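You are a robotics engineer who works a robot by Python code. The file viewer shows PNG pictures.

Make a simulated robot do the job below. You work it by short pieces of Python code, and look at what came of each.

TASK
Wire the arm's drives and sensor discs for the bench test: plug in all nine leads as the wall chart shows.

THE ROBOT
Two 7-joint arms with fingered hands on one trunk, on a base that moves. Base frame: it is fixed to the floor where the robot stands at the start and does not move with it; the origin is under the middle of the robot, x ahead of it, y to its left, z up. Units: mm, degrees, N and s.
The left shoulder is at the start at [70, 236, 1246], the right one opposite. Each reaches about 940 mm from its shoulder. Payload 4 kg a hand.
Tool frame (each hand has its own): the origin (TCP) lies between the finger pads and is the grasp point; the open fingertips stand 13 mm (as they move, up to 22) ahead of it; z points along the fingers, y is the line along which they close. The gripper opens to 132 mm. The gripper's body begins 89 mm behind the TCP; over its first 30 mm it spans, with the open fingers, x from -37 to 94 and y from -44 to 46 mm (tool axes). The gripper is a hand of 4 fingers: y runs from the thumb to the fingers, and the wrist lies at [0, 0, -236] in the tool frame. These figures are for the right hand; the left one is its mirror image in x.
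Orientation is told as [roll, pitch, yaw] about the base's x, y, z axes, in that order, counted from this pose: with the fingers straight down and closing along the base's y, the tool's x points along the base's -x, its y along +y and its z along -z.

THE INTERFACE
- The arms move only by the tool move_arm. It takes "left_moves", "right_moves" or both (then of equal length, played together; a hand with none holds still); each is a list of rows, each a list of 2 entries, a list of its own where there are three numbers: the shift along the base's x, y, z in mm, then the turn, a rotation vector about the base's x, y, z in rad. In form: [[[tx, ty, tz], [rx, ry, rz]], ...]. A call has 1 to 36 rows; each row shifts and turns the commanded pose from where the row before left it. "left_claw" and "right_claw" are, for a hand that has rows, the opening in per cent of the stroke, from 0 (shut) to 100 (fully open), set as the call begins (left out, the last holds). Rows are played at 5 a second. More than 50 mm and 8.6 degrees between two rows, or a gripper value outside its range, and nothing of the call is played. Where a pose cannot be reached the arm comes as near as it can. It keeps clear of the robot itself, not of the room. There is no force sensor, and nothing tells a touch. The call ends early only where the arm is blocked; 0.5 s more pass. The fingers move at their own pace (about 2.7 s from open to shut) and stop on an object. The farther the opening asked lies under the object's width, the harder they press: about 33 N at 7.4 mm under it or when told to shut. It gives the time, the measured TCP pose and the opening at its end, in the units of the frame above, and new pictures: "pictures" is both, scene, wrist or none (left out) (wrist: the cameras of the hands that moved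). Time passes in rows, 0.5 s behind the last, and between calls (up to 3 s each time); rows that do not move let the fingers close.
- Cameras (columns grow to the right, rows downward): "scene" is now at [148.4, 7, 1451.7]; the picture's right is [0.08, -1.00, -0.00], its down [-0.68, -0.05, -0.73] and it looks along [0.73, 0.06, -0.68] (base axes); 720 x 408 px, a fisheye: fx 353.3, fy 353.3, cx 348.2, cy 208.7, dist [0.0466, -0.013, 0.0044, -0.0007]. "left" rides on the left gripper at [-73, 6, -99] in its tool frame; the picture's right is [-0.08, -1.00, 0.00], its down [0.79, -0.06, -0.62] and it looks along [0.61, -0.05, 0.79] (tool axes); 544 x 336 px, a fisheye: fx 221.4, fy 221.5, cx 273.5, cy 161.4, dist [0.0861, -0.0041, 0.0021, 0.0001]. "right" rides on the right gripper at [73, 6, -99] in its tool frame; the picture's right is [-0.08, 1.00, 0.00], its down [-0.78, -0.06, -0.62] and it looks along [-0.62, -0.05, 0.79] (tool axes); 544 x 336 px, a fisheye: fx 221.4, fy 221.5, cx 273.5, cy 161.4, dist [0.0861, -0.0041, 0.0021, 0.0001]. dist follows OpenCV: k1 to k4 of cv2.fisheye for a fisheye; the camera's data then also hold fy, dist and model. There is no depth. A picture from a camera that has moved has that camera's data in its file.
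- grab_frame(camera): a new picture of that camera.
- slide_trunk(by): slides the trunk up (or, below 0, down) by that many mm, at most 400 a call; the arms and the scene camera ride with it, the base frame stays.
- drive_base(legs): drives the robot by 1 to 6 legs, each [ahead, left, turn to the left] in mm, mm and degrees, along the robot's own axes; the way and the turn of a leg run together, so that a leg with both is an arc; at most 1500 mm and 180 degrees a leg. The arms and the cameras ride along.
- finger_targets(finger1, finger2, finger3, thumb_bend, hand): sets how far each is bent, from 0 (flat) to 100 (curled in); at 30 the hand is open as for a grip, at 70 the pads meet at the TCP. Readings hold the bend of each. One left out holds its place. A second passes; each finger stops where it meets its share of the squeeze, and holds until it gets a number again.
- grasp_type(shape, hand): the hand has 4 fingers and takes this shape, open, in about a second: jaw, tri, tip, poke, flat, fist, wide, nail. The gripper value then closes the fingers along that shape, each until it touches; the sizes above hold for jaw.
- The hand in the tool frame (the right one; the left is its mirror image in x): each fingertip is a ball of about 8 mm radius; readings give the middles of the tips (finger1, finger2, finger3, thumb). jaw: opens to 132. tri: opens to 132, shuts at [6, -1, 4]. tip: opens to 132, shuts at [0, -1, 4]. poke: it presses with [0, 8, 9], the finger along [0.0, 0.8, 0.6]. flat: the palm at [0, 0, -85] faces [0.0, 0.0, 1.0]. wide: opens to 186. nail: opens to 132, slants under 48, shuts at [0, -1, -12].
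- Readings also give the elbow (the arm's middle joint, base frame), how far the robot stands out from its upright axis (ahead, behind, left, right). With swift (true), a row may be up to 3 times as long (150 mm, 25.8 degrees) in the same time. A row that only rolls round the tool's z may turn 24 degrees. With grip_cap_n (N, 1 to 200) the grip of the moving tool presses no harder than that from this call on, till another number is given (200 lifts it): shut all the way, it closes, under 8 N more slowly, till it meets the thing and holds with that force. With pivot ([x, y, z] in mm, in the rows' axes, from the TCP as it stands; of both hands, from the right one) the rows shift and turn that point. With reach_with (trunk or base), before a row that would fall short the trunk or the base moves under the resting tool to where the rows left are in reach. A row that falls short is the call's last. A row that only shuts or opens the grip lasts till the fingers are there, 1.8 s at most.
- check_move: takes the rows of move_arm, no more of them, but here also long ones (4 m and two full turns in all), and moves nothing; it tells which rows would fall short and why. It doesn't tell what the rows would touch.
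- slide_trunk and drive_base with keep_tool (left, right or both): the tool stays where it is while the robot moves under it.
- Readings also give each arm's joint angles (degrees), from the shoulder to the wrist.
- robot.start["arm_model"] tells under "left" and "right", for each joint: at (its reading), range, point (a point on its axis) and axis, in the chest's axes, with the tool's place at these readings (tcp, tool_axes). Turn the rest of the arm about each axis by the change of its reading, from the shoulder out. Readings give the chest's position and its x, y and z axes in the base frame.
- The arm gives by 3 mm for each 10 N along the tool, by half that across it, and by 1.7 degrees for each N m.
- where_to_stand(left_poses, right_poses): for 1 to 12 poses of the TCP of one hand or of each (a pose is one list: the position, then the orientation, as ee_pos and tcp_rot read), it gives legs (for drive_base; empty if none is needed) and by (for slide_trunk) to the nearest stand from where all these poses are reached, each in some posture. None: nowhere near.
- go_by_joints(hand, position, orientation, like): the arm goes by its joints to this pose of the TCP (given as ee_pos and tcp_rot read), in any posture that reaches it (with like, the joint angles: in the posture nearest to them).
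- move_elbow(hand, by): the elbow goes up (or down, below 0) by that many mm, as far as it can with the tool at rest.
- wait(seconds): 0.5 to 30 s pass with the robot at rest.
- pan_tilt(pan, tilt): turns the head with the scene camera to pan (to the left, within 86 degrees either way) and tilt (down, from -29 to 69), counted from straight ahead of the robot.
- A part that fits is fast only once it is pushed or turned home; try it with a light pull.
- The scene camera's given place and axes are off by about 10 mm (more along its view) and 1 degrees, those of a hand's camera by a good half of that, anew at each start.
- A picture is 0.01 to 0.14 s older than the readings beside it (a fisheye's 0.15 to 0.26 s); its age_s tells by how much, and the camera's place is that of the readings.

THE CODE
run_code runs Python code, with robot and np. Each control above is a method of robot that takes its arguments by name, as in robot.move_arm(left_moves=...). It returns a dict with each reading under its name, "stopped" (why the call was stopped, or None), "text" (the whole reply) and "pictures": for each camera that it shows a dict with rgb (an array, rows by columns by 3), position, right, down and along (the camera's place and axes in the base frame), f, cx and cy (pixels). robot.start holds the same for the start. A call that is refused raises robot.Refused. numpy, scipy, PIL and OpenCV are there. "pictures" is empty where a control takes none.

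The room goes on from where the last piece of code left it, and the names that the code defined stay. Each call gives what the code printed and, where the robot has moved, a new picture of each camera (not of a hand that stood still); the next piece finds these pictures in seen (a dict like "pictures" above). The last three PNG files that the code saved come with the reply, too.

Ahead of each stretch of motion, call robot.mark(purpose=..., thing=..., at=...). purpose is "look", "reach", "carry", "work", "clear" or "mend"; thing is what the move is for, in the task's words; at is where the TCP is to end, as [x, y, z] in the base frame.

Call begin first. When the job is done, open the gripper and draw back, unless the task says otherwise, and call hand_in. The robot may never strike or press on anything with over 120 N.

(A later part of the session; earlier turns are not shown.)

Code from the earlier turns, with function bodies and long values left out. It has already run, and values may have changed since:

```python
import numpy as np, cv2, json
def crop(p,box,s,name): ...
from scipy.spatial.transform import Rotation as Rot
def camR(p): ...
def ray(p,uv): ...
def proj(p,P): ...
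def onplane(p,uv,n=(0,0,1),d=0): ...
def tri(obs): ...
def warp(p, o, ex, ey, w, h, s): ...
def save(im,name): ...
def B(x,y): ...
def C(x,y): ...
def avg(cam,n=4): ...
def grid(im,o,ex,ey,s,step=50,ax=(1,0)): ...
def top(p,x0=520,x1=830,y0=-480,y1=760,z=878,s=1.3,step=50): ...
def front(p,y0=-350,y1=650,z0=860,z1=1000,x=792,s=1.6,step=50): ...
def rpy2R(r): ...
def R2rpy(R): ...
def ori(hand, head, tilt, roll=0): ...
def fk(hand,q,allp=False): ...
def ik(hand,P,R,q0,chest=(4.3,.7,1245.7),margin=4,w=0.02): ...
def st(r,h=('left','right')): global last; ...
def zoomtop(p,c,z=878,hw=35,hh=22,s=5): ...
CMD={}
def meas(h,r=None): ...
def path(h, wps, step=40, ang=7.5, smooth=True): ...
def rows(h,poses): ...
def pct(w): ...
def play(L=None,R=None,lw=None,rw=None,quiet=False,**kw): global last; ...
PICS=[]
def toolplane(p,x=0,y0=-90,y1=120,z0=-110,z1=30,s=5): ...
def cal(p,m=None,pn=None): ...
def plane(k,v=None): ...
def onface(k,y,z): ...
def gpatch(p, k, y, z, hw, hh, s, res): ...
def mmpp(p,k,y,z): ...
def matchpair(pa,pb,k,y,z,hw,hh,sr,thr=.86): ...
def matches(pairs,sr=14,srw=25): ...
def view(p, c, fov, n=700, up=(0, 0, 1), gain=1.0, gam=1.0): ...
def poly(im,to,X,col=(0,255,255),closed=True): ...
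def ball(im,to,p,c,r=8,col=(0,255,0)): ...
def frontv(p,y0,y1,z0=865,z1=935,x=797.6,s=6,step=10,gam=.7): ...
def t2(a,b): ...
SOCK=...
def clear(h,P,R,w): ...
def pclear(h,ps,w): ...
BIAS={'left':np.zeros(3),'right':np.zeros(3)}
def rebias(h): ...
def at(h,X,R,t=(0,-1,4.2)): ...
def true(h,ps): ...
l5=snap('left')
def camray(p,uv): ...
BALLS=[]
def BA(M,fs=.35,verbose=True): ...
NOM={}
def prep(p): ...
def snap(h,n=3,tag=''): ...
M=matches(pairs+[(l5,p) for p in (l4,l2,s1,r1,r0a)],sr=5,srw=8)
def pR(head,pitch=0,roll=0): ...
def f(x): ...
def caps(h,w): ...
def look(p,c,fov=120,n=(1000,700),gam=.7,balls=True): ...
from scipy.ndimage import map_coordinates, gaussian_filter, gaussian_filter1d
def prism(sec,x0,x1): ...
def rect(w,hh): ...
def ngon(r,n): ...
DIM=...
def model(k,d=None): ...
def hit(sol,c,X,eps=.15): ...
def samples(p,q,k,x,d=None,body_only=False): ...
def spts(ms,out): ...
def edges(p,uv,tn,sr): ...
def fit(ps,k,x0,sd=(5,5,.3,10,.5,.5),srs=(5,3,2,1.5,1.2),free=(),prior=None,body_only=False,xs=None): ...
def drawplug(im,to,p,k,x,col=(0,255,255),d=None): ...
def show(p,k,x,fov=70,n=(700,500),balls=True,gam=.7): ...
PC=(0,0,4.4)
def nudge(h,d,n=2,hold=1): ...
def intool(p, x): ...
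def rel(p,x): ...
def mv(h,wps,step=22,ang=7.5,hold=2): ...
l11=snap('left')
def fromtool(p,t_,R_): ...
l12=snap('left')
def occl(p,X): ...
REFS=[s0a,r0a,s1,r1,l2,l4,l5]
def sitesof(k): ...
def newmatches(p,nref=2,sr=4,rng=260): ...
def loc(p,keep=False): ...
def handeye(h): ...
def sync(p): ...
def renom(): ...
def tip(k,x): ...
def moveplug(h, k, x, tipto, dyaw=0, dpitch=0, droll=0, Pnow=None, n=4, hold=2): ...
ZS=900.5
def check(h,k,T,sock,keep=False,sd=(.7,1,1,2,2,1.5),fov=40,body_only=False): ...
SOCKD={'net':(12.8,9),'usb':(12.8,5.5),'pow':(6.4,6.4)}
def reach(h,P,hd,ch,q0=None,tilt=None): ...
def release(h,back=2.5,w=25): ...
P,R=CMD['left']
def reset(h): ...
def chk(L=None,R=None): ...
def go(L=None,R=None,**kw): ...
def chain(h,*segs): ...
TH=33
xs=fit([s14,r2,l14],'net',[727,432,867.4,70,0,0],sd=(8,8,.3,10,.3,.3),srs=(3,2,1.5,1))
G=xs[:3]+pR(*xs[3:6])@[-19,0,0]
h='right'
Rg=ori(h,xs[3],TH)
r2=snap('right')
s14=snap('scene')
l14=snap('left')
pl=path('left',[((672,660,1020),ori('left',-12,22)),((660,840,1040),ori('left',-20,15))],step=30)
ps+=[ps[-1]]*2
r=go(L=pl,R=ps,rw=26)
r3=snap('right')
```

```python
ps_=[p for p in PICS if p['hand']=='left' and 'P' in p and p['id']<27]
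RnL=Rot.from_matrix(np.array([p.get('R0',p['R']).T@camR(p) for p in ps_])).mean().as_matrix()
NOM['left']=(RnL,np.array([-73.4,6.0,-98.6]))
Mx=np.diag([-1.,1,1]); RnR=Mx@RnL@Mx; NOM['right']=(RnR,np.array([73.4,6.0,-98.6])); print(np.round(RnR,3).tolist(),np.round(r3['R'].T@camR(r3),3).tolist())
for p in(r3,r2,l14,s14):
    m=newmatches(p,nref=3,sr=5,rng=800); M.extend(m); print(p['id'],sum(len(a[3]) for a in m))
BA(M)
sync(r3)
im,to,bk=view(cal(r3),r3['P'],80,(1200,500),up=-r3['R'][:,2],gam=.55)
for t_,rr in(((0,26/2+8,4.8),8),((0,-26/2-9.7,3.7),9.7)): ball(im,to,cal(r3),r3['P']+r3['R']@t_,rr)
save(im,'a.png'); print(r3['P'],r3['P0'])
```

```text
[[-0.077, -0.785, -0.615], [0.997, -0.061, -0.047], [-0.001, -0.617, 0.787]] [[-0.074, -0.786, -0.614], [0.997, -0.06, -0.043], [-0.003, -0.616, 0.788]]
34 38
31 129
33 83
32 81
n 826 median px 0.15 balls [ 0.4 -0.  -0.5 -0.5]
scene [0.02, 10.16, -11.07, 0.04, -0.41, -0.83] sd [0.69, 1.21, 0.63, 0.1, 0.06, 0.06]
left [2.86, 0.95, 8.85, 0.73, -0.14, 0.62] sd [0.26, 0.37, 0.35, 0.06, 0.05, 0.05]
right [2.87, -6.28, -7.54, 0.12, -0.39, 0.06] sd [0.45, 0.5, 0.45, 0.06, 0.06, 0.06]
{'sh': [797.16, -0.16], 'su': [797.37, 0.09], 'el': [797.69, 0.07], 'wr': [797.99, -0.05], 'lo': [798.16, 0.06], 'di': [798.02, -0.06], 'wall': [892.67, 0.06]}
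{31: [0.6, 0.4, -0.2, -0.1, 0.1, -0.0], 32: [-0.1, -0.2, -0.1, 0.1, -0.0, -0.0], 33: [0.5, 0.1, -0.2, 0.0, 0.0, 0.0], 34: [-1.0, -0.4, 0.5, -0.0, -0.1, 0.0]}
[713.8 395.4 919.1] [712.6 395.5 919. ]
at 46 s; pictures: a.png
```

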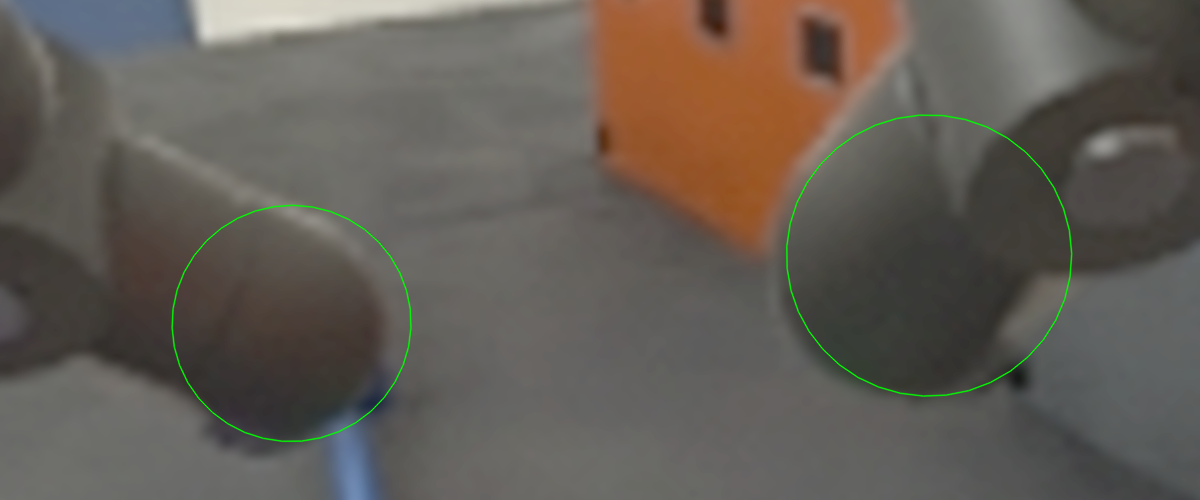

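```python
BALLS+=[(r3['id'],bk(271,327),np.array([0,26.8/2+8,4.8])),(r3['id'],bk(921,253),np.array([0,-26.8/2-9.7,3.7]))]
BA(M); sync(r3); REFS+=[r3,r2,l14]; print(r3['P'])
xg=fit([r3,l14,r2],'net',xs[:6],sd=(8,8,1,10,.5,.5),srs=(3,2,1.5,1))
im=top(cal(r3),x0=630,x1=770,y0=330,y1=500,z=864,s=6,step=10)
save(im,'b.png'); save(show(r3,'net',xg,fov=70,n=(700,500),balls=False),'a.png')
```

```text
n 826 median px 0.16 balls [ 0.4 -0.1 -0.5 -0.5  0.2  0.5 -0.1  0.3]
scene [0.32, 10.12, -11.27, 0.04, -0.41, -0.82] sd [0.67, 1.18, 0.61, 0.1, 0.06, 0.06]
left [2.78, 0.98, 8.99, 0.74, -0.14, 0.63] sd [0.25, 0.33, 0.34, 0.06, 0.05, 0.05]
right [2.31, -6.27, -7.56, 0.11, -0.39, 0.06] sd [0.31, 0.32, 0.43, 0.06, 0.06, 0.06]
{'sh': [797.34, -0.16], 'su': [797.56, 0.09], 'el': [797.87, 0.07], 'wr': [798.16, -0.05], 'lo': [798.35, 0.06], 'di': [798.21, -0.07], 'wall': [892.89, 0.06]}
{31: [0.8, 0.4, -0.2, -0.1, 0.1, -0.0], 32: [-0.2, -0.2, -0.1, 0.1, -0.0, -0.0], 33: [0.5, 0.1, -0.2, -0.0, 0.0, 0.0], 34: [-0.7, -0.4, 0.4, -0.0, -0.1, 0.0]}
[713.5 395.4 919.1]
fit net [722.91, 427.51, 867.02, 73.62, 0.13, -0.35] sd [0.15, 0.19, 0.13, 0.43, 0.34, 0.46] inl 0.80 W 220
at 46 s; pictures: b.png, a.png
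```

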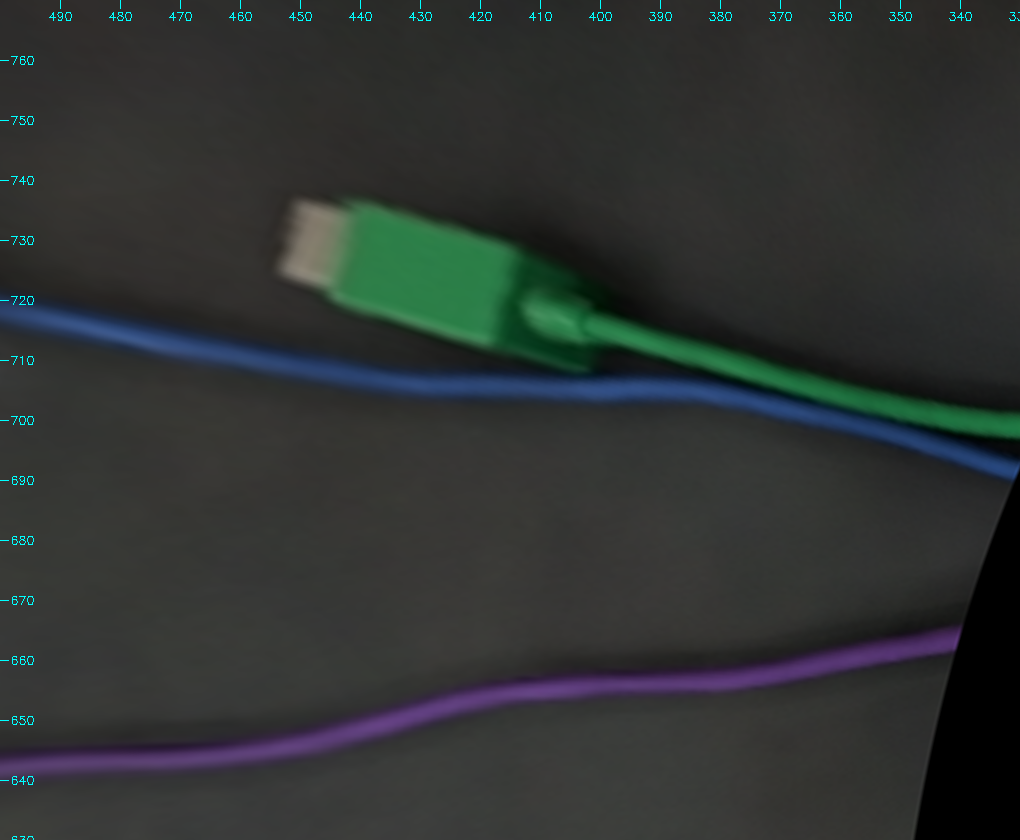

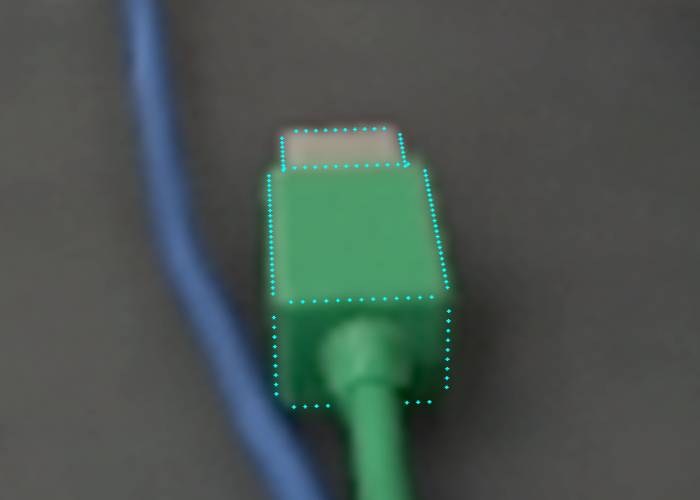

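```python
ZT=861.1; ZG=870.8
def cbias(h,p): BIAS[h]=p['P']-CMD[h][0]; print('bias',BIAS[h])
cbias(h,r3); G=xg[:3]+pR(xg[3])@[-19.5,0,0]; G[2]=ZG; n_=pR(xg[3])@[0,-1,0]; Rg=ori(h,xg[3],TH)
ps=chain(h,([at(h,G+n_*1+[0,0,16],Rg,PC)],12),([at(h,G+n_*1.2+[0,0,3.6],Rg,PC)],5),([at(h,G+n_*8+[0,0,3.2],Rg,PC),at(h,G+n_*12.5,Rg,PC)],3.5)); ps+=[ps[-1]]
pclear(h,true(h,ps),22); robot.mark(purpose='reach',thing='green lead, left plug',at=list(ps[-1][0]))
r=go(R=ps,rw=22)
def pre(h,k,x0,sd=(4,4,.5,6,.7,1.5),srs=(3,2,1.5,1)):
    p=snap(h); loc(p); sync(p); x=fit([p],k,x0,sd=sd,srs=srs); rel(p,x); print('hand',p['P'],'pinch',p['P']+p['R']@PC)
    save(show(p,k,x,fov=90,n=(900,560),gam=.65),'a.png'); return p,x
p,x=pre(h,'net',xg[:6]+np.r_[n_*9.5,0,0,0])
```

```text
bias [ 0.5 -4.4  0.2]
clear (box,table) {'thumb': (17.5, 0.3), 'finger': (78.8, 1.4), 'rear': (113.2, 2.9), 'front': (102.0, 28.0), 'cam': (79.5, 41.2), 'palm': (39.4, 88.1)}
t 48.4 stopped None base [201.7, 453.8, 0.2] chest [203.0, 454.4, 1244.4]
right [727.3, 404.3, 876.4] [0.4, -32.9, 73.5] w 23.9 q [98.8, 39.1, -122.2, 109.3, -29.7, 1.7, -6.1]
 err right [-0.9 -3.1  2.1] [-0.   0.4  0.1] None
loc 35 n 13 [0.68, 0.74, 0.23, -0.0, -0.02, -0.01] med 0.22
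fit net [731.46, 424.75, 866.96, 77.91, 0.09, 0.15] sd [0.7, 1.44, 0.45, 1.96, 0.37, 1.09] inl 0.86 W 37
pinch in plug frame [-18.6  -0.9   6.1] plug yaw,pitch,roll at nominal hand [ 4.3  0.  -0. ]
hand [727.7 404.  876.7] pinch [728.4 406.3 873. ]
at 48 s; pictures: scene, right, a.png
```

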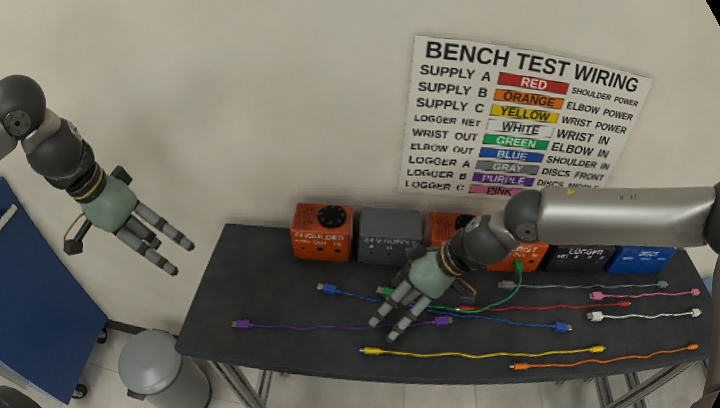

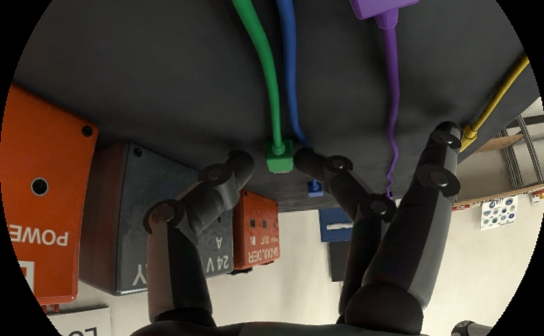

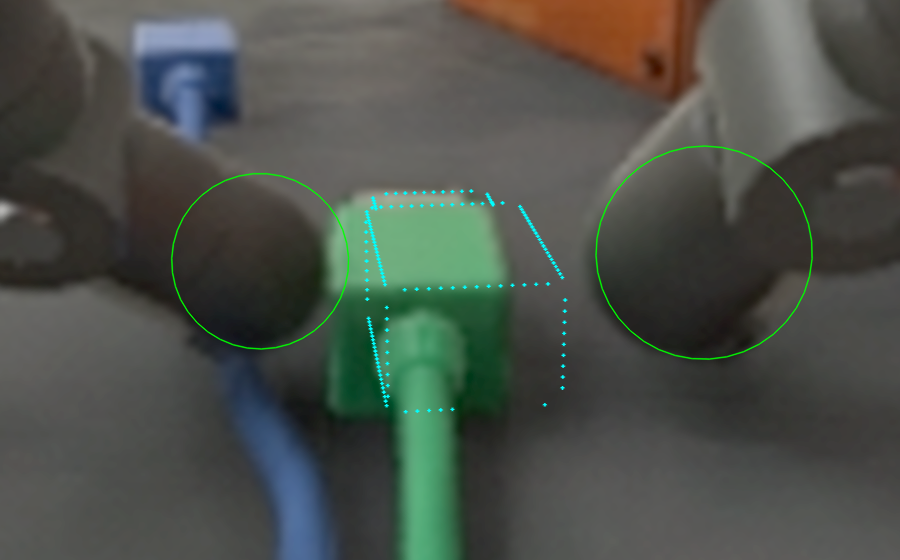

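```python
def coarse(p,k,x0,rx=6,ry=8,ra=8,st_=1.0,pitches=(0,)):
    q=cal(p); x0=np.array(x0[:6],float); o=samples(p,q,k,x0); X,T=spts(model(k),o)
    I=cv2.GaussianBlur(p['rgb'].astype(np.float32),(0,0),.7); gx=cv2.Sobel(I,-1,1,0)/8; gy=cv2.Sobel(I,-1,0,1)/8
    best=(-1,None); R=pR(*x0[3:6]); uv=proj(q,X@R.T+x0[:3]); tn=proj(q,(X+.3*T)@R.T+x0[:3])-uv; ln=np.linalg.norm(tn,axis=1); tn/=ln[:,None]; nr=np.c_[-tn[:,1],tn[:,0]]; w=ln/ln.max()
    offs=np.array([(a,b,0) for a in np.arange(-rx,rx+.01,st_) for b in np.arange(-ry,ry+.01,st_/2)])@pR(x0[3]).T
    c=np.array([-15.,0,0])
    for da in np.arange(-ra,ra+.01,2):
      for dp in pitches:
        Rr=pR(x0[3]+da,x0[4]+dp,x0[5]); org=x0[:3]+R@c-Rr@c
        U=proj(q,(X@Rr.T+org)[None]+offs[:,None]).astype(np.float32)
        g=cv2.remap(gx,U[...,0],U[...,1],cv2.INTER_LINEAR)*nr[None,:,0:1]+cv2.remap(gy,U[...,0],U[...,1],cv2.INTER_LINEAR)*nr[None,:,1:2]
        sc=(np.sqrt(np.minimum(np.linalg.norm(g,axis=2),25))*w).sum(1); i=sc.argmax()
        if sc[i]>best[0]: best=(sc[i],np.r_[org+offs[i],x0[3]+da,x0[4]+dp,x0[5]])
    return best[1]
def pre(h,k,x0,sd=(4,4,.5,6,.7,1.5),p=None,**kw):
    if p is None: p=snap(h); loc(p); sync(p)
    x=fit([p],k,coarse(p,k,x0,**kw),sd=sd,srs=(1.5,1.2,1)); rel(p,x); print('hand',p['P'],'pinch',p['P']+p['R']@PC)
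    save(show(p,k,x,fov=90,n=(900,560),gam=.65),'a.png'); return p,x
p,x=pre(h,'net',xg[:6]+np.r_[n_*7,0,0,0],p=p); print(last['right_fingertips'])
```

```text
fit net [728.34, 425.82, 866.88, 73.69, 0.02, 0.23] sd [0.47, 1.1, 0.35, 0.69, 0.31, 0.98] inl 0.88 W 56
pinch in plug frame [-18.7  -5.5   6.2] plug yaw,pitch,roll at nominal hand [ 0. -0.  0.]
hand [727.7 404.  876.7] pinch [728.4 406.3 873. ]
[[23.2, 98.8, -8.9], [-0.6, 19.6, 5.0], [-23.5, 98.8, -9.6], [0.6, -20.6, 3.1]]
at 48 s; pictures: a.png
```

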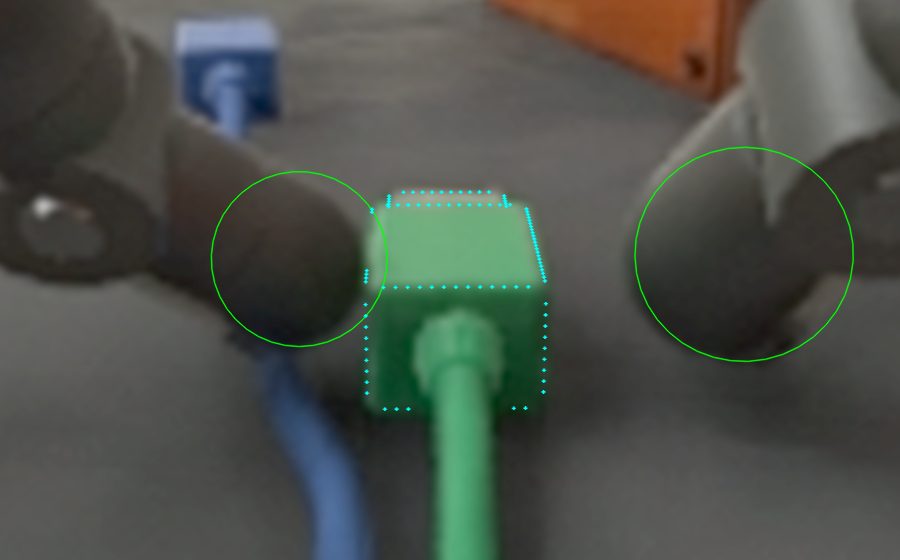

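```python
ps=nudge(h,n_*4.5+[0,0,-.4],2,1); pclear(h,true(h,ps),22)
r=go(R=ps); p,x=pre(h,'net',x[:6]+np.r_[n_*4,0,0,0]); print(r['right_fingertips'])
```

```text
clear (box,table) {'thumb': (13.2, -0.1), 'finger': (74.5, 1.0), 'rear': (109.0, 2.5), 'front': (97.7, 27.6), 'cam': (75.2, 40.8), 'palm': (35.3, 87.7)}
t 49.3 stopped None base [201.8, 453.8, 0.2] chest [203.4, 453.7, 1243.7]
right [731.2, 403.6, 876.8] [0.6, -33.1, 73.5] w 23.0 q [98.7, 39.0, -122.1, 108.5, -29.7, 2.4, -6.3]
 err right [-1.3 -2.6  2.9] [0.2 0.5 0.2] None
loc 36 n 14 [0.53, 1.08, 0.46, 0.0, -0.02, -0.07] med 0.18
fit net [732.27, 424.48, 866.78, 70.98, -0.13, 0.04] sd [0.4, 1.1, 0.36, 0.57, 0.32, 1.0] inl 0.90 W 58
pinch in plug frame [-17.8  -5.9   6.4] plug yaw,pitch,roll at nominal hand [-2.7 -0.2 -0.3]
hand [731.4 403.4 876.9] pinch [732.  405.7 873.3]
[[23.2, 98.8, -8.9], [0.5, 20.2, 6.3], [-23.5, 98.8, -9.6], [0.6, -20.6, 3.1]]
at 49 s; pictures: scene, right, a.png
```

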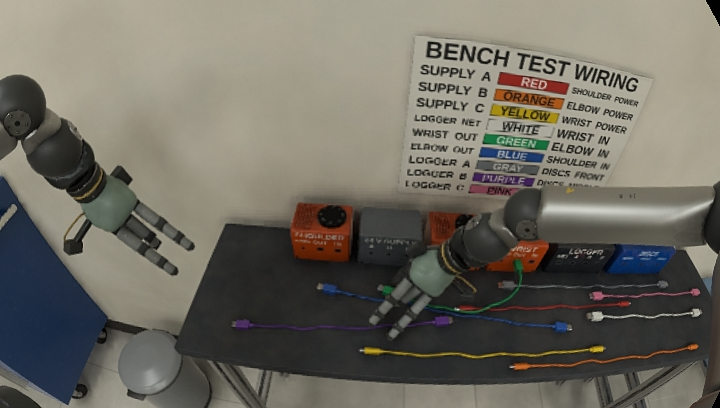

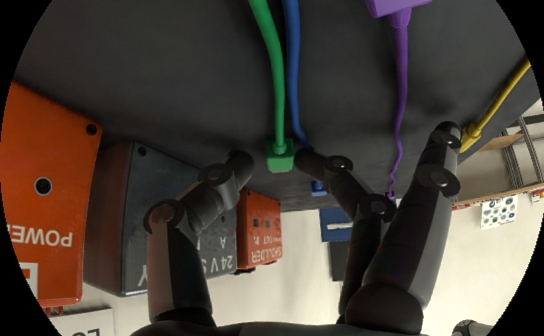

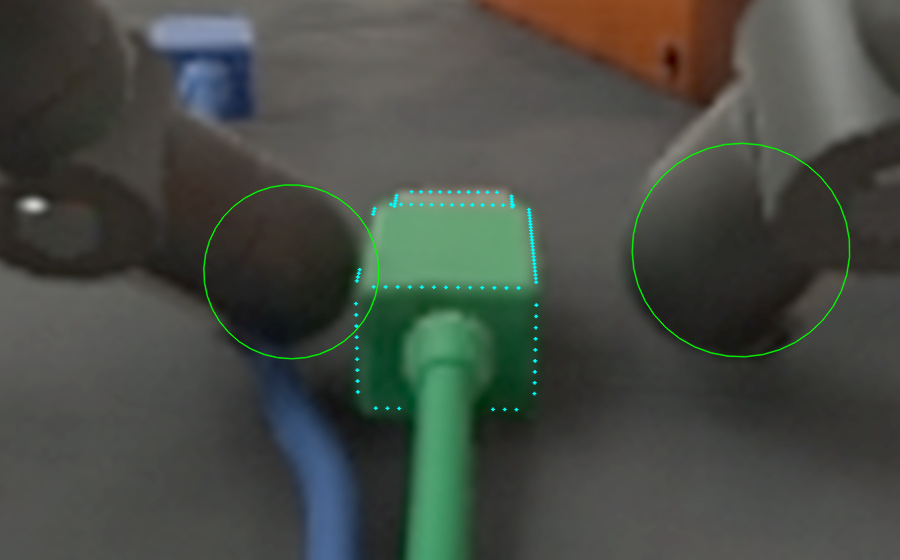

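```python
P,R=CMD[h]
ps=[(P+[0,0,5],R),(P+n_*1.5+[0,0,5.3],R),(P+n_*4.5+[0,0,5],R),(P+n_*7+[0,0,3.5]+pR(72)@[-1.5,0,0],pR(-2)@R),(P+n_*7.5+[0,0,.5]+pR(72)@[-1.5,0,0],pR(-2)@R)]; ps+=[ps[-1]]*2
pclear(h,true(h,ps),23); robot.mark(purpose='mend',thing='green lead, left plug',at=list(ps[-1][0]))
r=go(R=ps); p,x=pre(h,'net',x[:6]+np.r_[n_*7,0,0,0]); print(r['right_fingertips'])
```

```text
clear (box,table) {'thumb': (7.5, 0.4), 'finger': (68.0, 1.5), 'rear': (104.1, 3.0), 'front': (91.5, 28.1), 'cam': (70.9, 41.3), 'palm': (31.3, 88.2)}
t 51.0 stopped None base [201.8, 453.8, 0.2] chest [204.2, 454.1, 1243.3]
right [738.6, 400.0, 874.7] [0.2, -32.8, 71.7] w 22.8 q [98.4, 39.1, -121.7, 108.0, -30.1, 1.4, -5.1]
 err right [-0.6 -2.6  0.3] [-0.1  0.2  0.2] None
loc 37 n 20 [0.84, 0.66, -0.86, -0.05, -0.02, -0.05] med 0.23
fit net [742.64, 416.67, 866.81, 65.26, -0.13, -0.3] sd [0.35, 0.86, 0.29, 0.48, 0.29, 0.91] inl 0.91 W 71
pinch in plug frame [-14.6  -3.7   5.2] plug yaw,pitch,roll at nominal hand [-6.3  0.1 -0.4]
hand [739.1 399.7 875.8] pinch [739.8 401.9 872.1]
[[23.2, 98.8, -8.9], [-0.4, 19.6, 4.9], [-23.5, 98.8, -9.6], [0.6, -20.6, 3.1]]
at 51 s; pictures: scene, right, a.png
```

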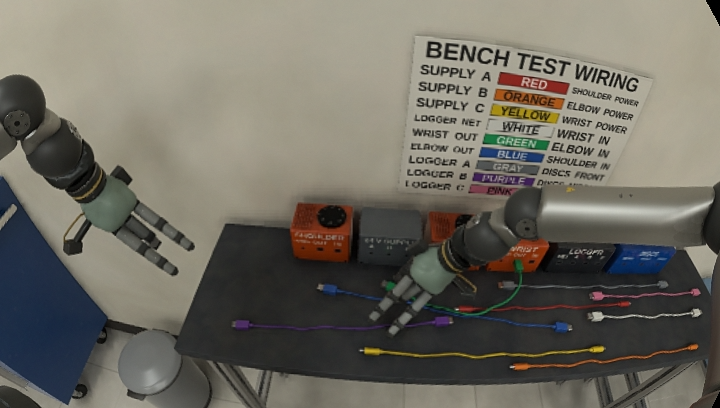

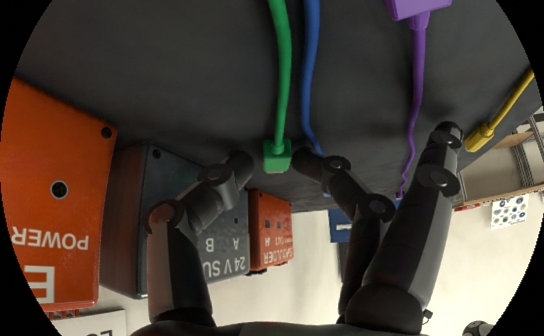

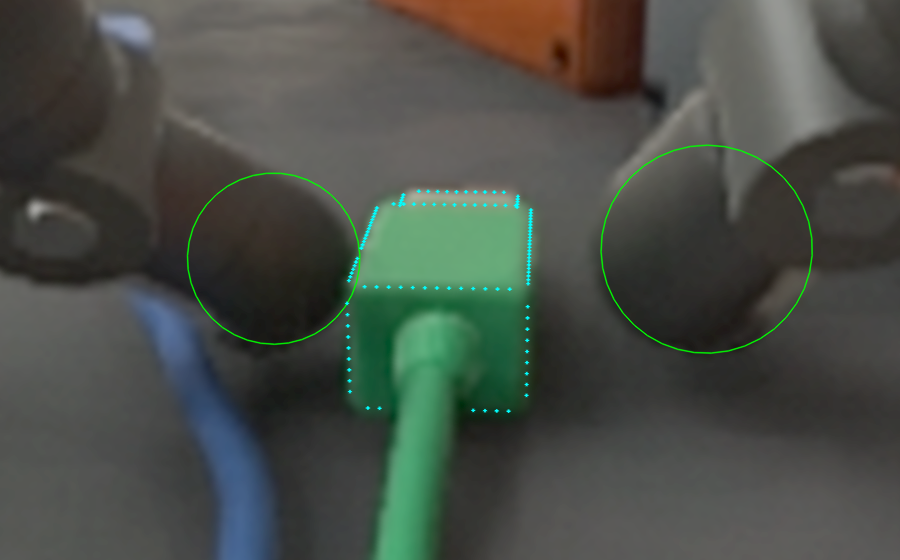

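```python
def mvh(h,ps,w=None,**kw): return go(**{'L' if h=='left' else 'R':ps},**{'lw' if h=='left' else 'rw':w},**kw)
def square(h,p,x,back=19.5,lat=0,dz=0,n=2,hold=1):
    G=x[:3]+pR(x[3])@[-back,lat,0]; G[2]=ZG+dz; Rd=ori(h,x[3],TH); dR=Rd@p['R'].T; d=(G-Rd@PC)-p['P']; P,R=CMD[h]; rv=Rot.from_matrix(dR).as_rotvec()
    print('square',d,np.degrees(rv))
    ps=[(P+d*u,Rot.from_rotvec(rv*u).as_matrix()@R) for u in (np.arange(n)+1)/n]; return ps+[ps[-1]]*hold
def ft(h,**kw):
    global last; last=robot.finger_targets(hand=h,**kw); print(last[h+'_fingertips'],last[h+'_bend']); return last
robot.mark(purpose='reach',thing='green lead, left plug',at=[735,398,874])
r=mvh(h,square(h,p,x,lat=-1.5,dz=0),grip_cap_n=25)
ft(h,finger1=0,finger3=0,finger2=76,thumb_bend=76)
p,x=pre(h,'net',x[:6]+np.r_[pR(x[3])@[0,-1.5,0],0,0,0],rx=3,ry=3,ra=4)
```

```text
square [-4.2 -3.5 -1.3] [ 0.2 -0.2 -6.3]
t 51.8 stopped None base [201.8, 453.8, 0.2] chest [203.8, 454.2, 1243.3]
right [733.3, 397.1, 876.8] [0.3, -33.2, 65.2] w 21.3 q [97.7, 40.8, -121.0, 111.5, -30.3, -4.8, 0.5]
 err right [-1.7 -2.   3.7] [0.1 0.3 0. ] None
[[22.7, 101.5, -11.6], [1.1, 15.0, 4.4], [-23.1, 101.6, -12.1], [0.1, -14.3, 2.4]] [1.0, 66.0, 1.0, 67.0]
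loc 38 n 27 [0.97, 1.21, -0.53, -0.1, -0.11, -0.04] med 0.16
fit net [742.15, 416.06, 866.84, 64.1, -0.01, -1.08] sd [0.7, 0.98, 0.35, 1.04, 0.38, 1.04] inl 0.67 W 53
pinch in plug frame [-19.2  -2.9   5.3] plug yaw,pitch,roll at nominal hand [-0.9 -0.1 -1.1]
hand [735.3 395.4 875.9] pinch [736.3 397.6 872.2]
at 53 s; pictures: scene, right, a.png
```

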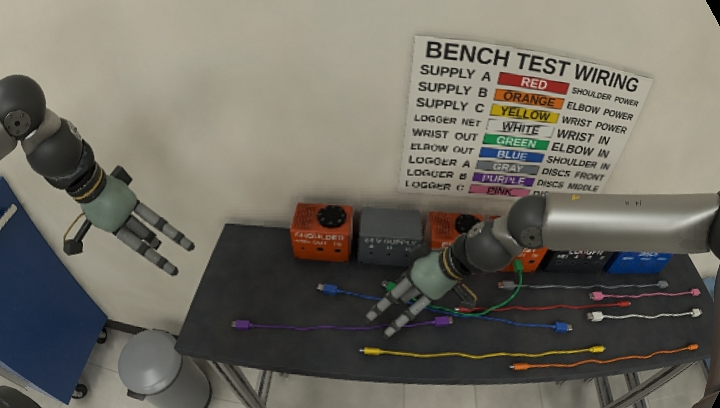

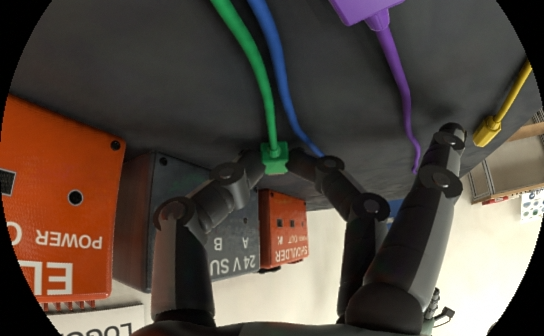

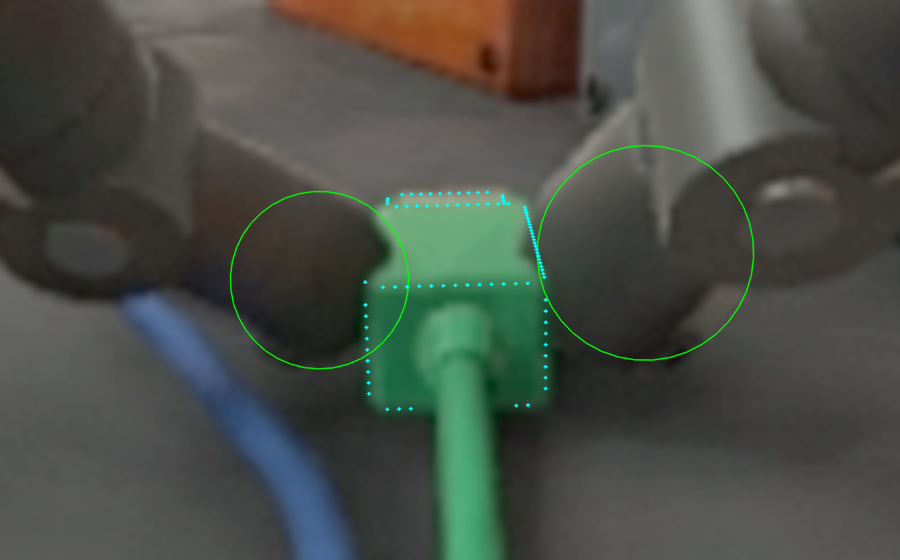

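```python
T=intool(p,x)
def plugpose(h,T,k,tipto,yaw=0,pitch=0,roll=None):
    # hand pose (commanded) that puts the held plug's tip at tipto
    t_,R_=T
    if roll is None: roll=Rot.from_matrix(ori(h,0,TH)@R_).as_euler('ZYX',degrees=True)[2]*0
    Rh=pR(yaw,pitch,roll)@R_.T; return (np.array(tipto,float)-Rh@(t_+R_@[DIM[k]['tl'],0,0])-BIAS[h],Rh)
def sockc(name): return onface({'SH':'sh','SU':'su','EL':'el','WR':'wr','LO':'lo','DI':'di'}[name[:2]],SOCK[name],ZS)
BIAS[h]=np.array([.3,-3.5,0.]); P0=p['P']+p['R']@PC; SOCK['EL_I']=242.6
end=plugpose(h,T,'net',sockc('EL_I')+[-24,0,0],yaw=.5)
ps=chain(h,([at(h,P0+[-2,-2,18],CMD[h][1],PC)],9),([at(h,(722,365,940),ori(h,48,TH),PC),at(h,(722,295,965),ori(h,20,TH),PC),at(h,(724,252,935),ori(h,3,TH),PC)],18),([(end[0]+[-9,0,3],end[1]),end],9)); ps+=[ps[-1]]*2
pclear(h,true(h,ps),12); robot.mark(purpose='carry',thing='green lead to ELBOW IN',at=list(end[0]))
r=mvh(h,ps); print(r['right_fingertips'])
def check(h,k,T,sock,keep=False,sd=(.7,1,1,2,2,1.5),fov=40,p=None,pit=None):
    if p is None: p=snap(h); loc(p,keep); sync(p)
    x0=fromtool(p,*T); xs=coarse(p,k,x0,rx=0,ry=2,ra=4,pitches=pit) if pit is not None else None
    x=fit([p],k,x0,sd=sd,srs=(1.5,1.2,1),xs=xs); rel(p,x); Sc=sockc(sock)
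    print('hand',p['P'],'tip off socket',tip(k,x)-Sc,'yaw,pitch,roll',x[3:6],' | unrefitted',tip(k,x0)-Sc)
    c=x[:3]+[0,0,3]; a,to,bk=look(p,c,fov,(600,560),balls=False); b=a.copy(); drawplug(b,to,p,k,x)
    w,hh=SOCKD[k]; poly(b,to,[Sc+(0,i,j) for i,j in (ngon(w/2,16) if k=='pow' else rect(w,hh))],(255,255,0))
    save(np.hstack([a,b]),'a.png'); return p,x
p,x=check(h,'net',T,'EL_I',keep=True,sd=(.7,1.5,2,3,6,2),pit=(-6,-4,-2,0,2,4,6,8))
```

```text
clear (box,table) {'thumb': (19.8, 5.9), 'finger': (47.7, 7.0), 'rear': (78.4, 8.2), 'front': (40.0, 33.4), 'cam': (90.9, 46.3), 'palm': (42.8, 93.5)}
t 57.2 stopped None base [201.8, 453.8, 0.2] chest [203.9, 454.0, 1243.1]
right [738.8, 240.5, 910.1] [1.5, -33.0, 0.7] w 104.5 q [107.0, 48.8, -124.2, 126.9, -53.6, -34.4, 68.6]
 err right [-1.  -2.3  0.6] [0.1 0.1 0.1] None
[[23.8, 102.4, -13.5], [1.1, 15.0, 4.4], [-22.9, 103.0, -12.9], [0.2, -12.7, 2.0]]
loc 39 n 34 [-0.68, 0.59, -0.82, -0.13, -0.09, -0.15] med 0.17
fit net [760.57, 243.15, 902.83, 1.75, 5.22, -0.76] sd [0.6, 0.32, 0.23, 0.77, 0.49, 1.01] inl 0.85 W 50
pinch in plug frame [-18.7  -3.1   5.3] plug yaw,pitch,roll at nominal hand [ 0.5  5.1 -1.8]
hand [739.2 239.4 910.1] tip off socket [-25.2   0.9   3.4] yaw,pitch,roll [ 1.8  5.2 -0.8]  | unrefitted [-25.    0.1   0.6]
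at 57 s; pictures: scene, right, a.png
```

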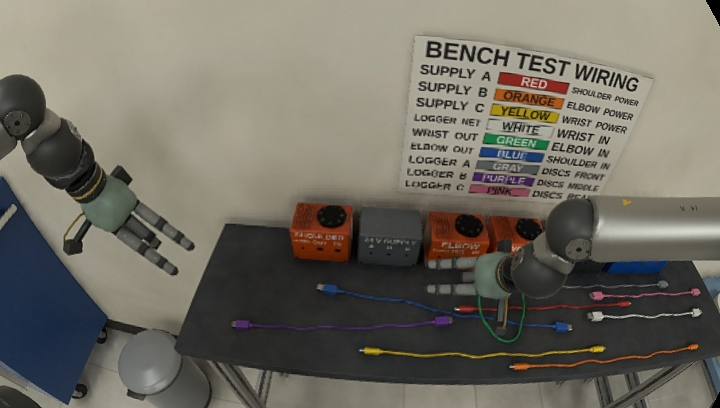

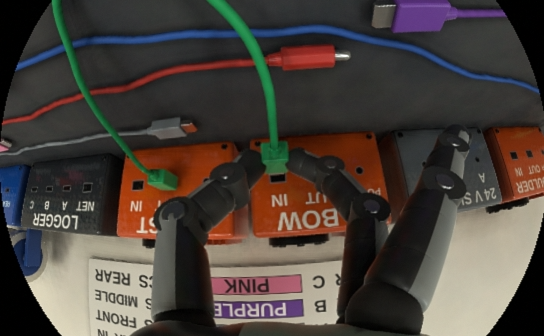

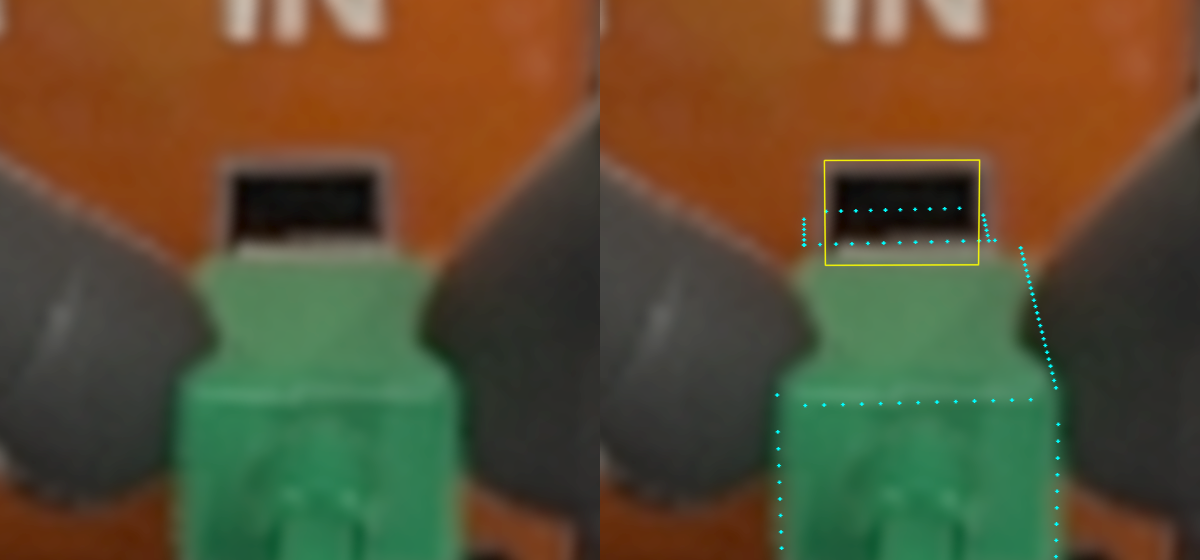

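```python
def coarse(p,k,x0,rx=6,ry=8,ra=8,st_=1.0,pitches=(0,),col=None):
    q=cal(p); x0=np.array(x0[:6],float); o=samples(p,q,k,x0); X,T=spts(model(k),o); d=DIM[k]
    I=cv2.GaussianBlur(p['rgb'].astype(np.float32),(0,0),.7); gx=cv2.Sobel(I,-1,1,0)/8; gy=cv2.Sobel(I,-1,0,1)/8; I0=p['rgb'].astype(np.float32)
    best=(-1e9,None); R=pR(*x0[3:6]); uv=proj(q,X@R.T+x0[:3]); tn=proj(q,(X+.3*T)@R.T+x0[:3])-uv; ln=np.linalg.norm(tn,axis=1); tn/=ln[:,None]; nr=np.c_[-tn[:,1],tn[:,0]]; w=ln/ln.max()
    offs=np.array([(a,b,0) for a in np.arange(-rx,rx+.01,st_) for b in np.arange(-ry,ry+.01,st_/2)])@pR(x0[3]).T
    c=np.array([-19.,0,4]); ys=np.linspace(-1,1,5)*(2 if k=='pow' else 4.5); zt=d['H']/2 if k!='pow' else 5.2
    Xc=np.array([(a,y,zt) for a in(-9,-12,-15) for y in ys]); Xi=np.array([(-2.5,y,zt) for y in ys]); Xo=np.array([(3,y,zt) for y in ys])
    for da in np.arange(-ra,ra+.01,2):
      for dp in pitches:
        Rr=pR(x0[3]+da,x0[4]+dp,x0[5]); org=x0[:3]+R@c-Rr@c
        def sm(Im,Y):
            U=proj(q,(Y@Rr.T+org)[None]+offs[:,None]).astype(np.float32); return cv2.remap(Im,U[...,0],U[...,1],cv2.INTER_LINEAR)
        g=sm(gx,X)*nr[None,:,0:1]+sm(gy,X)*nr[None,:,1:2]
        sc=(np.sqrt(np.minimum(np.linalg.norm(g,axis=2),25))*w).sum(1)/w.sum()
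        c0=np.median(sm(I0,Xc),1)[:,None]
        sc=sc+.8*(np.minimum(np.linalg.norm(sm(I0,Xo)-c0,axis=2),35).mean(1)-np.minimum(np.linalg.norm(sm(I0,Xi)-c0,axis=2),35).mean(1))/35
        i=sc.argmax()
        if sc[i]>best[0]: best=(sc[i],np.r_[org+offs[i],x0[3]+da,x0[4]+dp,x0[5]])
    return best[1]
def sockfit(p,name,k,sides='lrtb'):
    # inner dark edges of the socket on the rectified face
    Sc=sockc(name); s=10; im=warp(cal(p),Sc+[0,10,8],(0,-1,0),(0,0,-1),20,16,s).astype(float).mean(2); w,hh=SOCKD[k]; o={}
    ya=10-(np.arange(200)+.5)/s; za=8-(np.arange(160)+.5)/s
    zr=(za<hh/2-1)&(za>(hh/2-3 if 'b' not in sides else -hh/2+1)); 
    if k=='pow': zr=np.abs(za)<1
    gy_=np.gradient(gaussian_filter1d(im[zr].mean(0),2)); gz=np.gradient(gaussian_filter1d(im[:,np.abs(ya)<(1 if k=='pow' else 3)].mean(1),2))
    pk=lambda g,a,c:float(a[np.argmax(np.where(np.abs(a-c)<1.8,g,-9))])
    l,r_,t,b=pk(-gy_,ya,w/2),pk(gy_,ya,-w/2),pk(-gz,za,hh/2),pk(gz,za,-hh/2)
    print(name,'edges l %.2f r %.2f t %.2f b %.2f'%(l,r_,t,b),'-> y %.2f z %.2f'%(SOCK[name]+(l+r_)/2,ZS+(t+b)/2)); return l,r_,t,b
BA(M); sync(p)
for q_ in(l11,l12,l5,p): sockfit(q_,'WR_O','net'); sockfit(q_,'EL_I','net')
PIT=np.arange(-8,10.1,1)
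p,x=check(h,'net',T,'EL_I',sd=(.7,1.5,2,3,6,2),pit=PIT,p=p)
```

```text
n 860 median px 0.16 balls [ 0.4  0.  -0.5 -0.4  0.1  0.3 -0.3  0.1]
scene [0.33, 10.01, -11.38, 0.04, -0.42, -0.82] sd [0.66, 1.18, 0.59, 0.1, 0.06, 0.06]
left [2.83, 0.94, 9.06, 0.74, -0.12, 0.64] sd [0.25, 0.32, 0.33, 0.05, 0.05, 0.05]
right [2.16, -6.21, -7.66, 0.09, -0.39, 0.03] sd [0.29, 0.31, 0.39, 0.06, 0.05, 0.05]
{'sh': [797.45, -0.16], 'su': [797.7, 0.09], 'el': [798.04, 0.07], 'wr': [798.39, -0.02], 'lo': [798.62, 0.07], 'di': [798.45, -0.07], 'wall': [893.17, 0.09]}
{32: [-0.2, -0.2, -0.0, 0.1, -0.1, -0.0], 33: [0.5, 0.2, -0.2, -0.0, 0.0, 0.0], 34: [-0.7, -0.6, 0.6, -0.0, -0.1, 0.0], 39: [-0.4, 0.5, -0.5, -0.1, -0.1, -0.1]}
WR_O edges l 5.55 r -6.55 t 3.35 b -5.15 -> y 143.40 z 899.60
EL_I edges l 5.95 r -6.15 t 3.55 b -4.65 -> y 242.50 z 899.95
WR_O edges l 5.75 r -6.85 t 3.65 b -2.75 -> y 143.35 z 900.95
EL_I edges l 6.05 r -6.05 t 3.55 b -4.55 -> y 242.60 z 900.00
WR_O edges l 4.95 r -6.85 t 3.65 b -4.85 -> y 142.95 z 899.90
EL_I edges l 5.75 r -6.55 t 3.55 b -4.85 -> y 242.20 z 899.85
WR_O edges l 5.45 r -7.75 t 2.75 b -6.25 -> y 142.75 z 898.75
EL_I edges l 6.05 r -6.35 t 3.35 b -2.85 -> y 242.45 z 900.75
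fit net [760.94, 242.49, 900.97, 0.02, 1.48, -0.73] sd [0.61, 0.32, 0.21, 0.75, 0.33, 1.02] inl 0.86 W 57
pinch in plug frame [-19.   -2.7   5.7] plug yaw,pitch,roll at nominal hand [-1.3  1.5 -1.9]
hand [739.4 239.7 909.9] tip off socket [-25.   -0.1   0.8] yaw,pitch,roll [ 0.   1.5 -0.7]  | unrefitted [-24.9   0.4   0.3]
at 57 s; pictures: a.png
```

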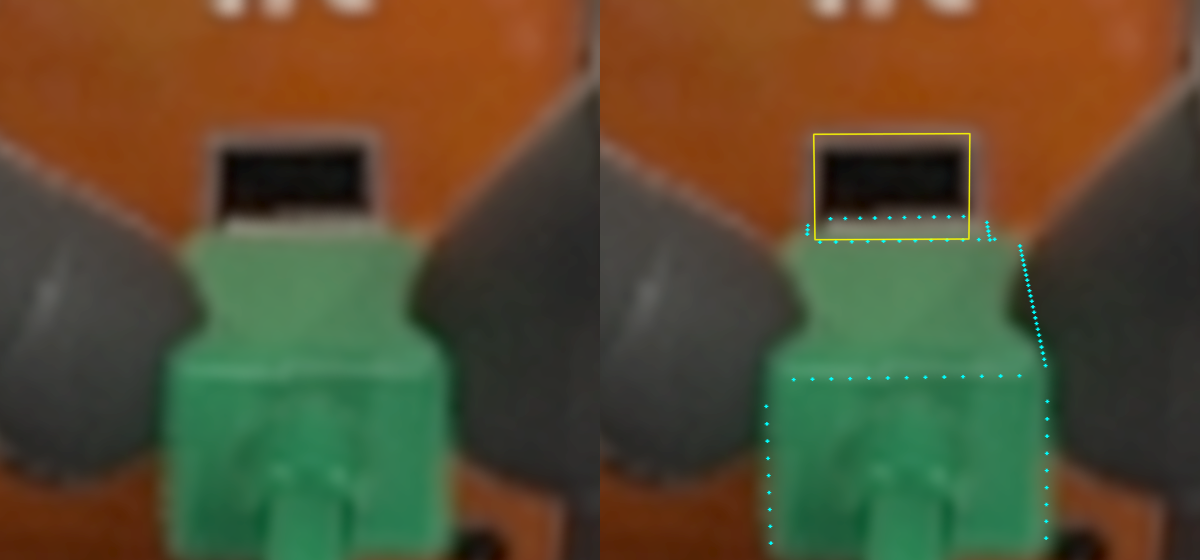

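```python
ZS=899.9; ZT=860.5; ZG=870.3; SOCK['EL_I']=242.5; SOCK['WR_O']=143.3; SOCKD['net']=(12.3,8.4); XF=798.2
def approach(h,k,p,x,sock,gap=3.5,dz=.3,dy=0,yaw=0,pitch=1.0,roll=0,n=4,keep=False):
    ps=moveplug(h,k,x,sockc(sock)+[-gap,dy,dz],dyaw=yaw-x[3],dpitch=pitch-x[4],droll=roll-x[5],Pnow=p['P'],n=n,hold=2)
    pclear(h,[(p['P']+a-CMD[h][0]+[gap+DIM[k]['tl'],0,0],b) for a,b in ps[-1:]],12)
    mvh(h,ps); return check(h,k,intool(p,x),sock,pit=np.arange(-2,2.1,1),keep=keep)
p,x=approach(h,'net',p,x,'EL_I',pitch=1.5,roll=-.4,yaw=.3); sockfit(p,'EL_I','net','lrt')
```

```text
clear (box,table) {'thumb': (9.3, 34.8), 'finger': (11.5, 36.7), 'rear': (42.7, 40.3), 'front': (5.1, 65.5), 'cam': (129.6, 75.4), 'palm': (59.6, 122.3)}
t 58.6 stopped None base [201.8, 453.8, 0.2] chest [203.9, 453.9, 1243.1]
right [761.8, 238.3, 907.4] [1.5, -33.0, 0.7] w 105.0 q [106.0, 48.1, -123.4, 122.7, -52.0, -32.6, 65.4]
 err right [ 0.5 -4.3 -1. ] [-0.2  0.2 -0.2] None
loc 40 n 50 [-0.26, -0.17, -1.25, -0.05, -0.17, -0.07] med 0.15
fit net [781.93, 241.26, 899.13, -0.03, 1.22, -1.05] sd [0.62, 0.34, 0.22, 0.8, 0.35, 1.02] inl 0.87 W 46
pinch in plug frame [-19.   -2.8   5.6] plug yaw,pitch,roll at nominal hand [-1.4  1.2 -2.2]
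hand [760.5 238.5 908.1] tip off socket [-4.  -1.2 -0.5] yaw,pitch,roll [-0.   1.2 -1. ]  | unrefitted [-3.9 -1.2 -0.4]
EL_I edges l 6.45 r -5.85 t 4.35 b -2.85 -> y 242.80 z 900.65
at 59 s; pictures: scene, right, a.png
```

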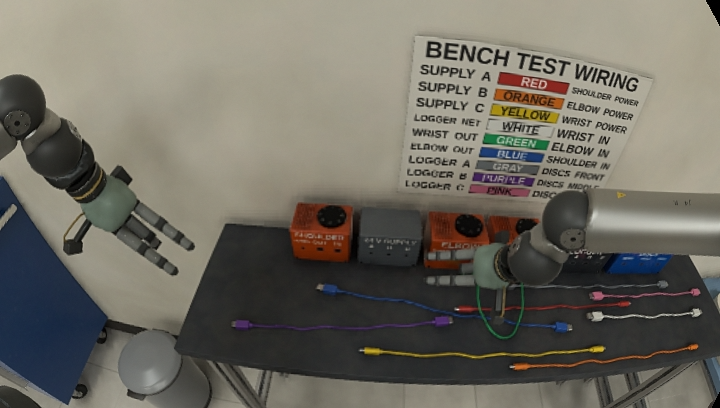

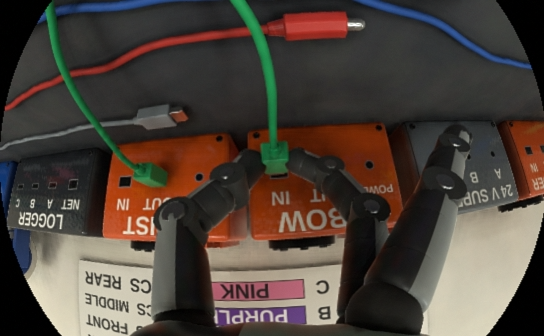

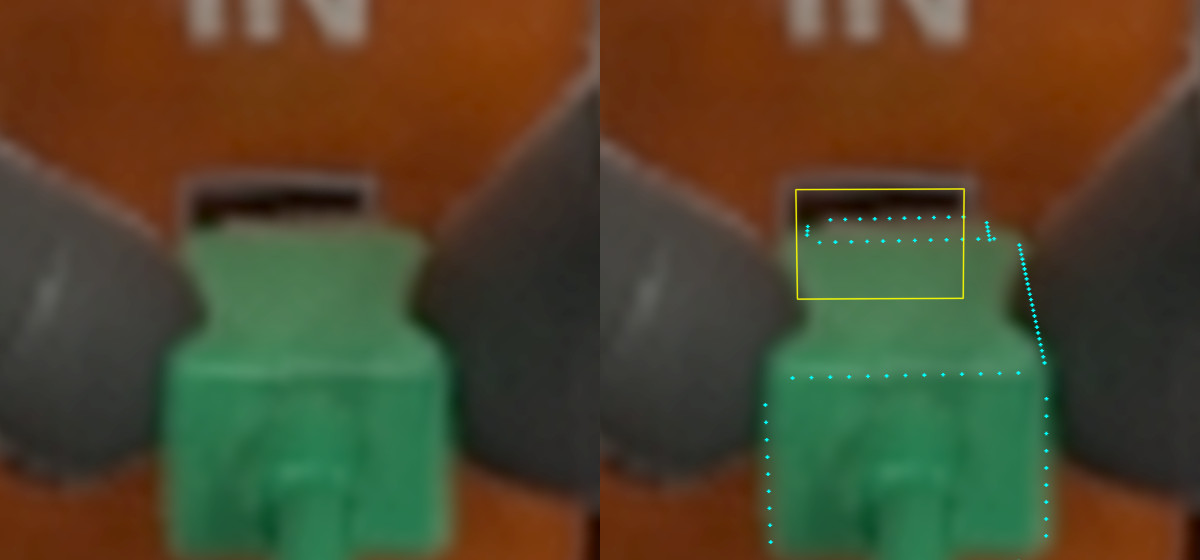

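```python
def enter(h,k,p,x,sock,dy,dz,depth=4.2):
    gap=-(tip(k,x)-sockc(sock))[0]; P,R=CMD[h]; c=np.array([0,dy,dz])
    ps=[(P+c+[.5,0,0],R),(P+c+[gap*.5,0,0],R),(P+c+[gap+.5,0,0],R),(P+c+[gap+depth,0,0],R)]; ps+=[ps[-1]]
    robot.mark(purpose='work',thing='plug into '+sock,at=list(ps[-1][0])); mvh(h,ps,quiet=True)
    T=intool(p,x); p2,x2=check(h,k,T,sock,pit=np.arange(-3,3.1,1)); adv=p2['P'][0]-p['P'][0]
    print('advanced %.1f of %.1f; depth %.1f'%(adv,gap+depth,adv-gap)); return p2,x2,adv-gap
def home(h,k,p,x,sock,depth,over=3.2,dy=0,dz=0):
    d=DIM[k]['tl']-depth+over; mvh(h,nudge(h,(d,dy,dz),4,1),quiet=True)
    p2,x2=check(h,k,intool(p,x),sock,sd=(1.5,1,1,3,3,1.5),fov=60); adv=p2['P'][0]-p['P'][0]
    print('advanced %.1f of %.1f; depth %.1f'%(adv,d,depth+adv)); return p2,x2,depth+adv,d-adv
def pull(h,k,p,x,sock,lag,by=2.3):
    mvh(h,nudge(h,(-(lag+by),0,0),2,1),quiet=True); p2=snap(h); loc(p2); sync(p2)
    print('pull: hand moved %.1f of %.1f'%(p2['P'][0]-p['P'][0],-(lag+by))); Sc=sockc(sock)
    save(np.hstack([front(cal(q),Sc[1]-25,Sc[1]+25,878,922,Sc[0],9,5) for q in(p,p2)]),'b.png'); return p2
p,x,dep=enter(h,'net',p,x,'EL_I',1.6,.8)
if dep>2.5:
    p,x,dep,lag=home(h,'net',p,x,'EL_I',dep); p2=pull(h,'net',p,x,'EL_I',lag)
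```

```text
loc 41 n 56 [0.34, 0.31, -1.18, -0.13, -0.12, -0.09] med 0.16
fit net [788.42, 243.19, 900.47, 0.44, 2.18, -0.89] sd [0.6, 0.33, 0.22, 0.78, 0.48, 0.94] inl 0.91 W 49
pinch in plug frame [-18.9  -2.8   5.5] plug yaw,pitch,roll at nominal hand [-0.9  2.2 -2. ]
hand [766.9 240.2 908.9] tip off socket [2.5 0.8 1. ] yaw,pitch,roll [ 0.4  2.2 -0.9]  | unrefitted [2.5 0.5 0.3]
advanced 6.5 of 8.2; depth 2.5
at 60 s; pictures: scene, right, a.png
```

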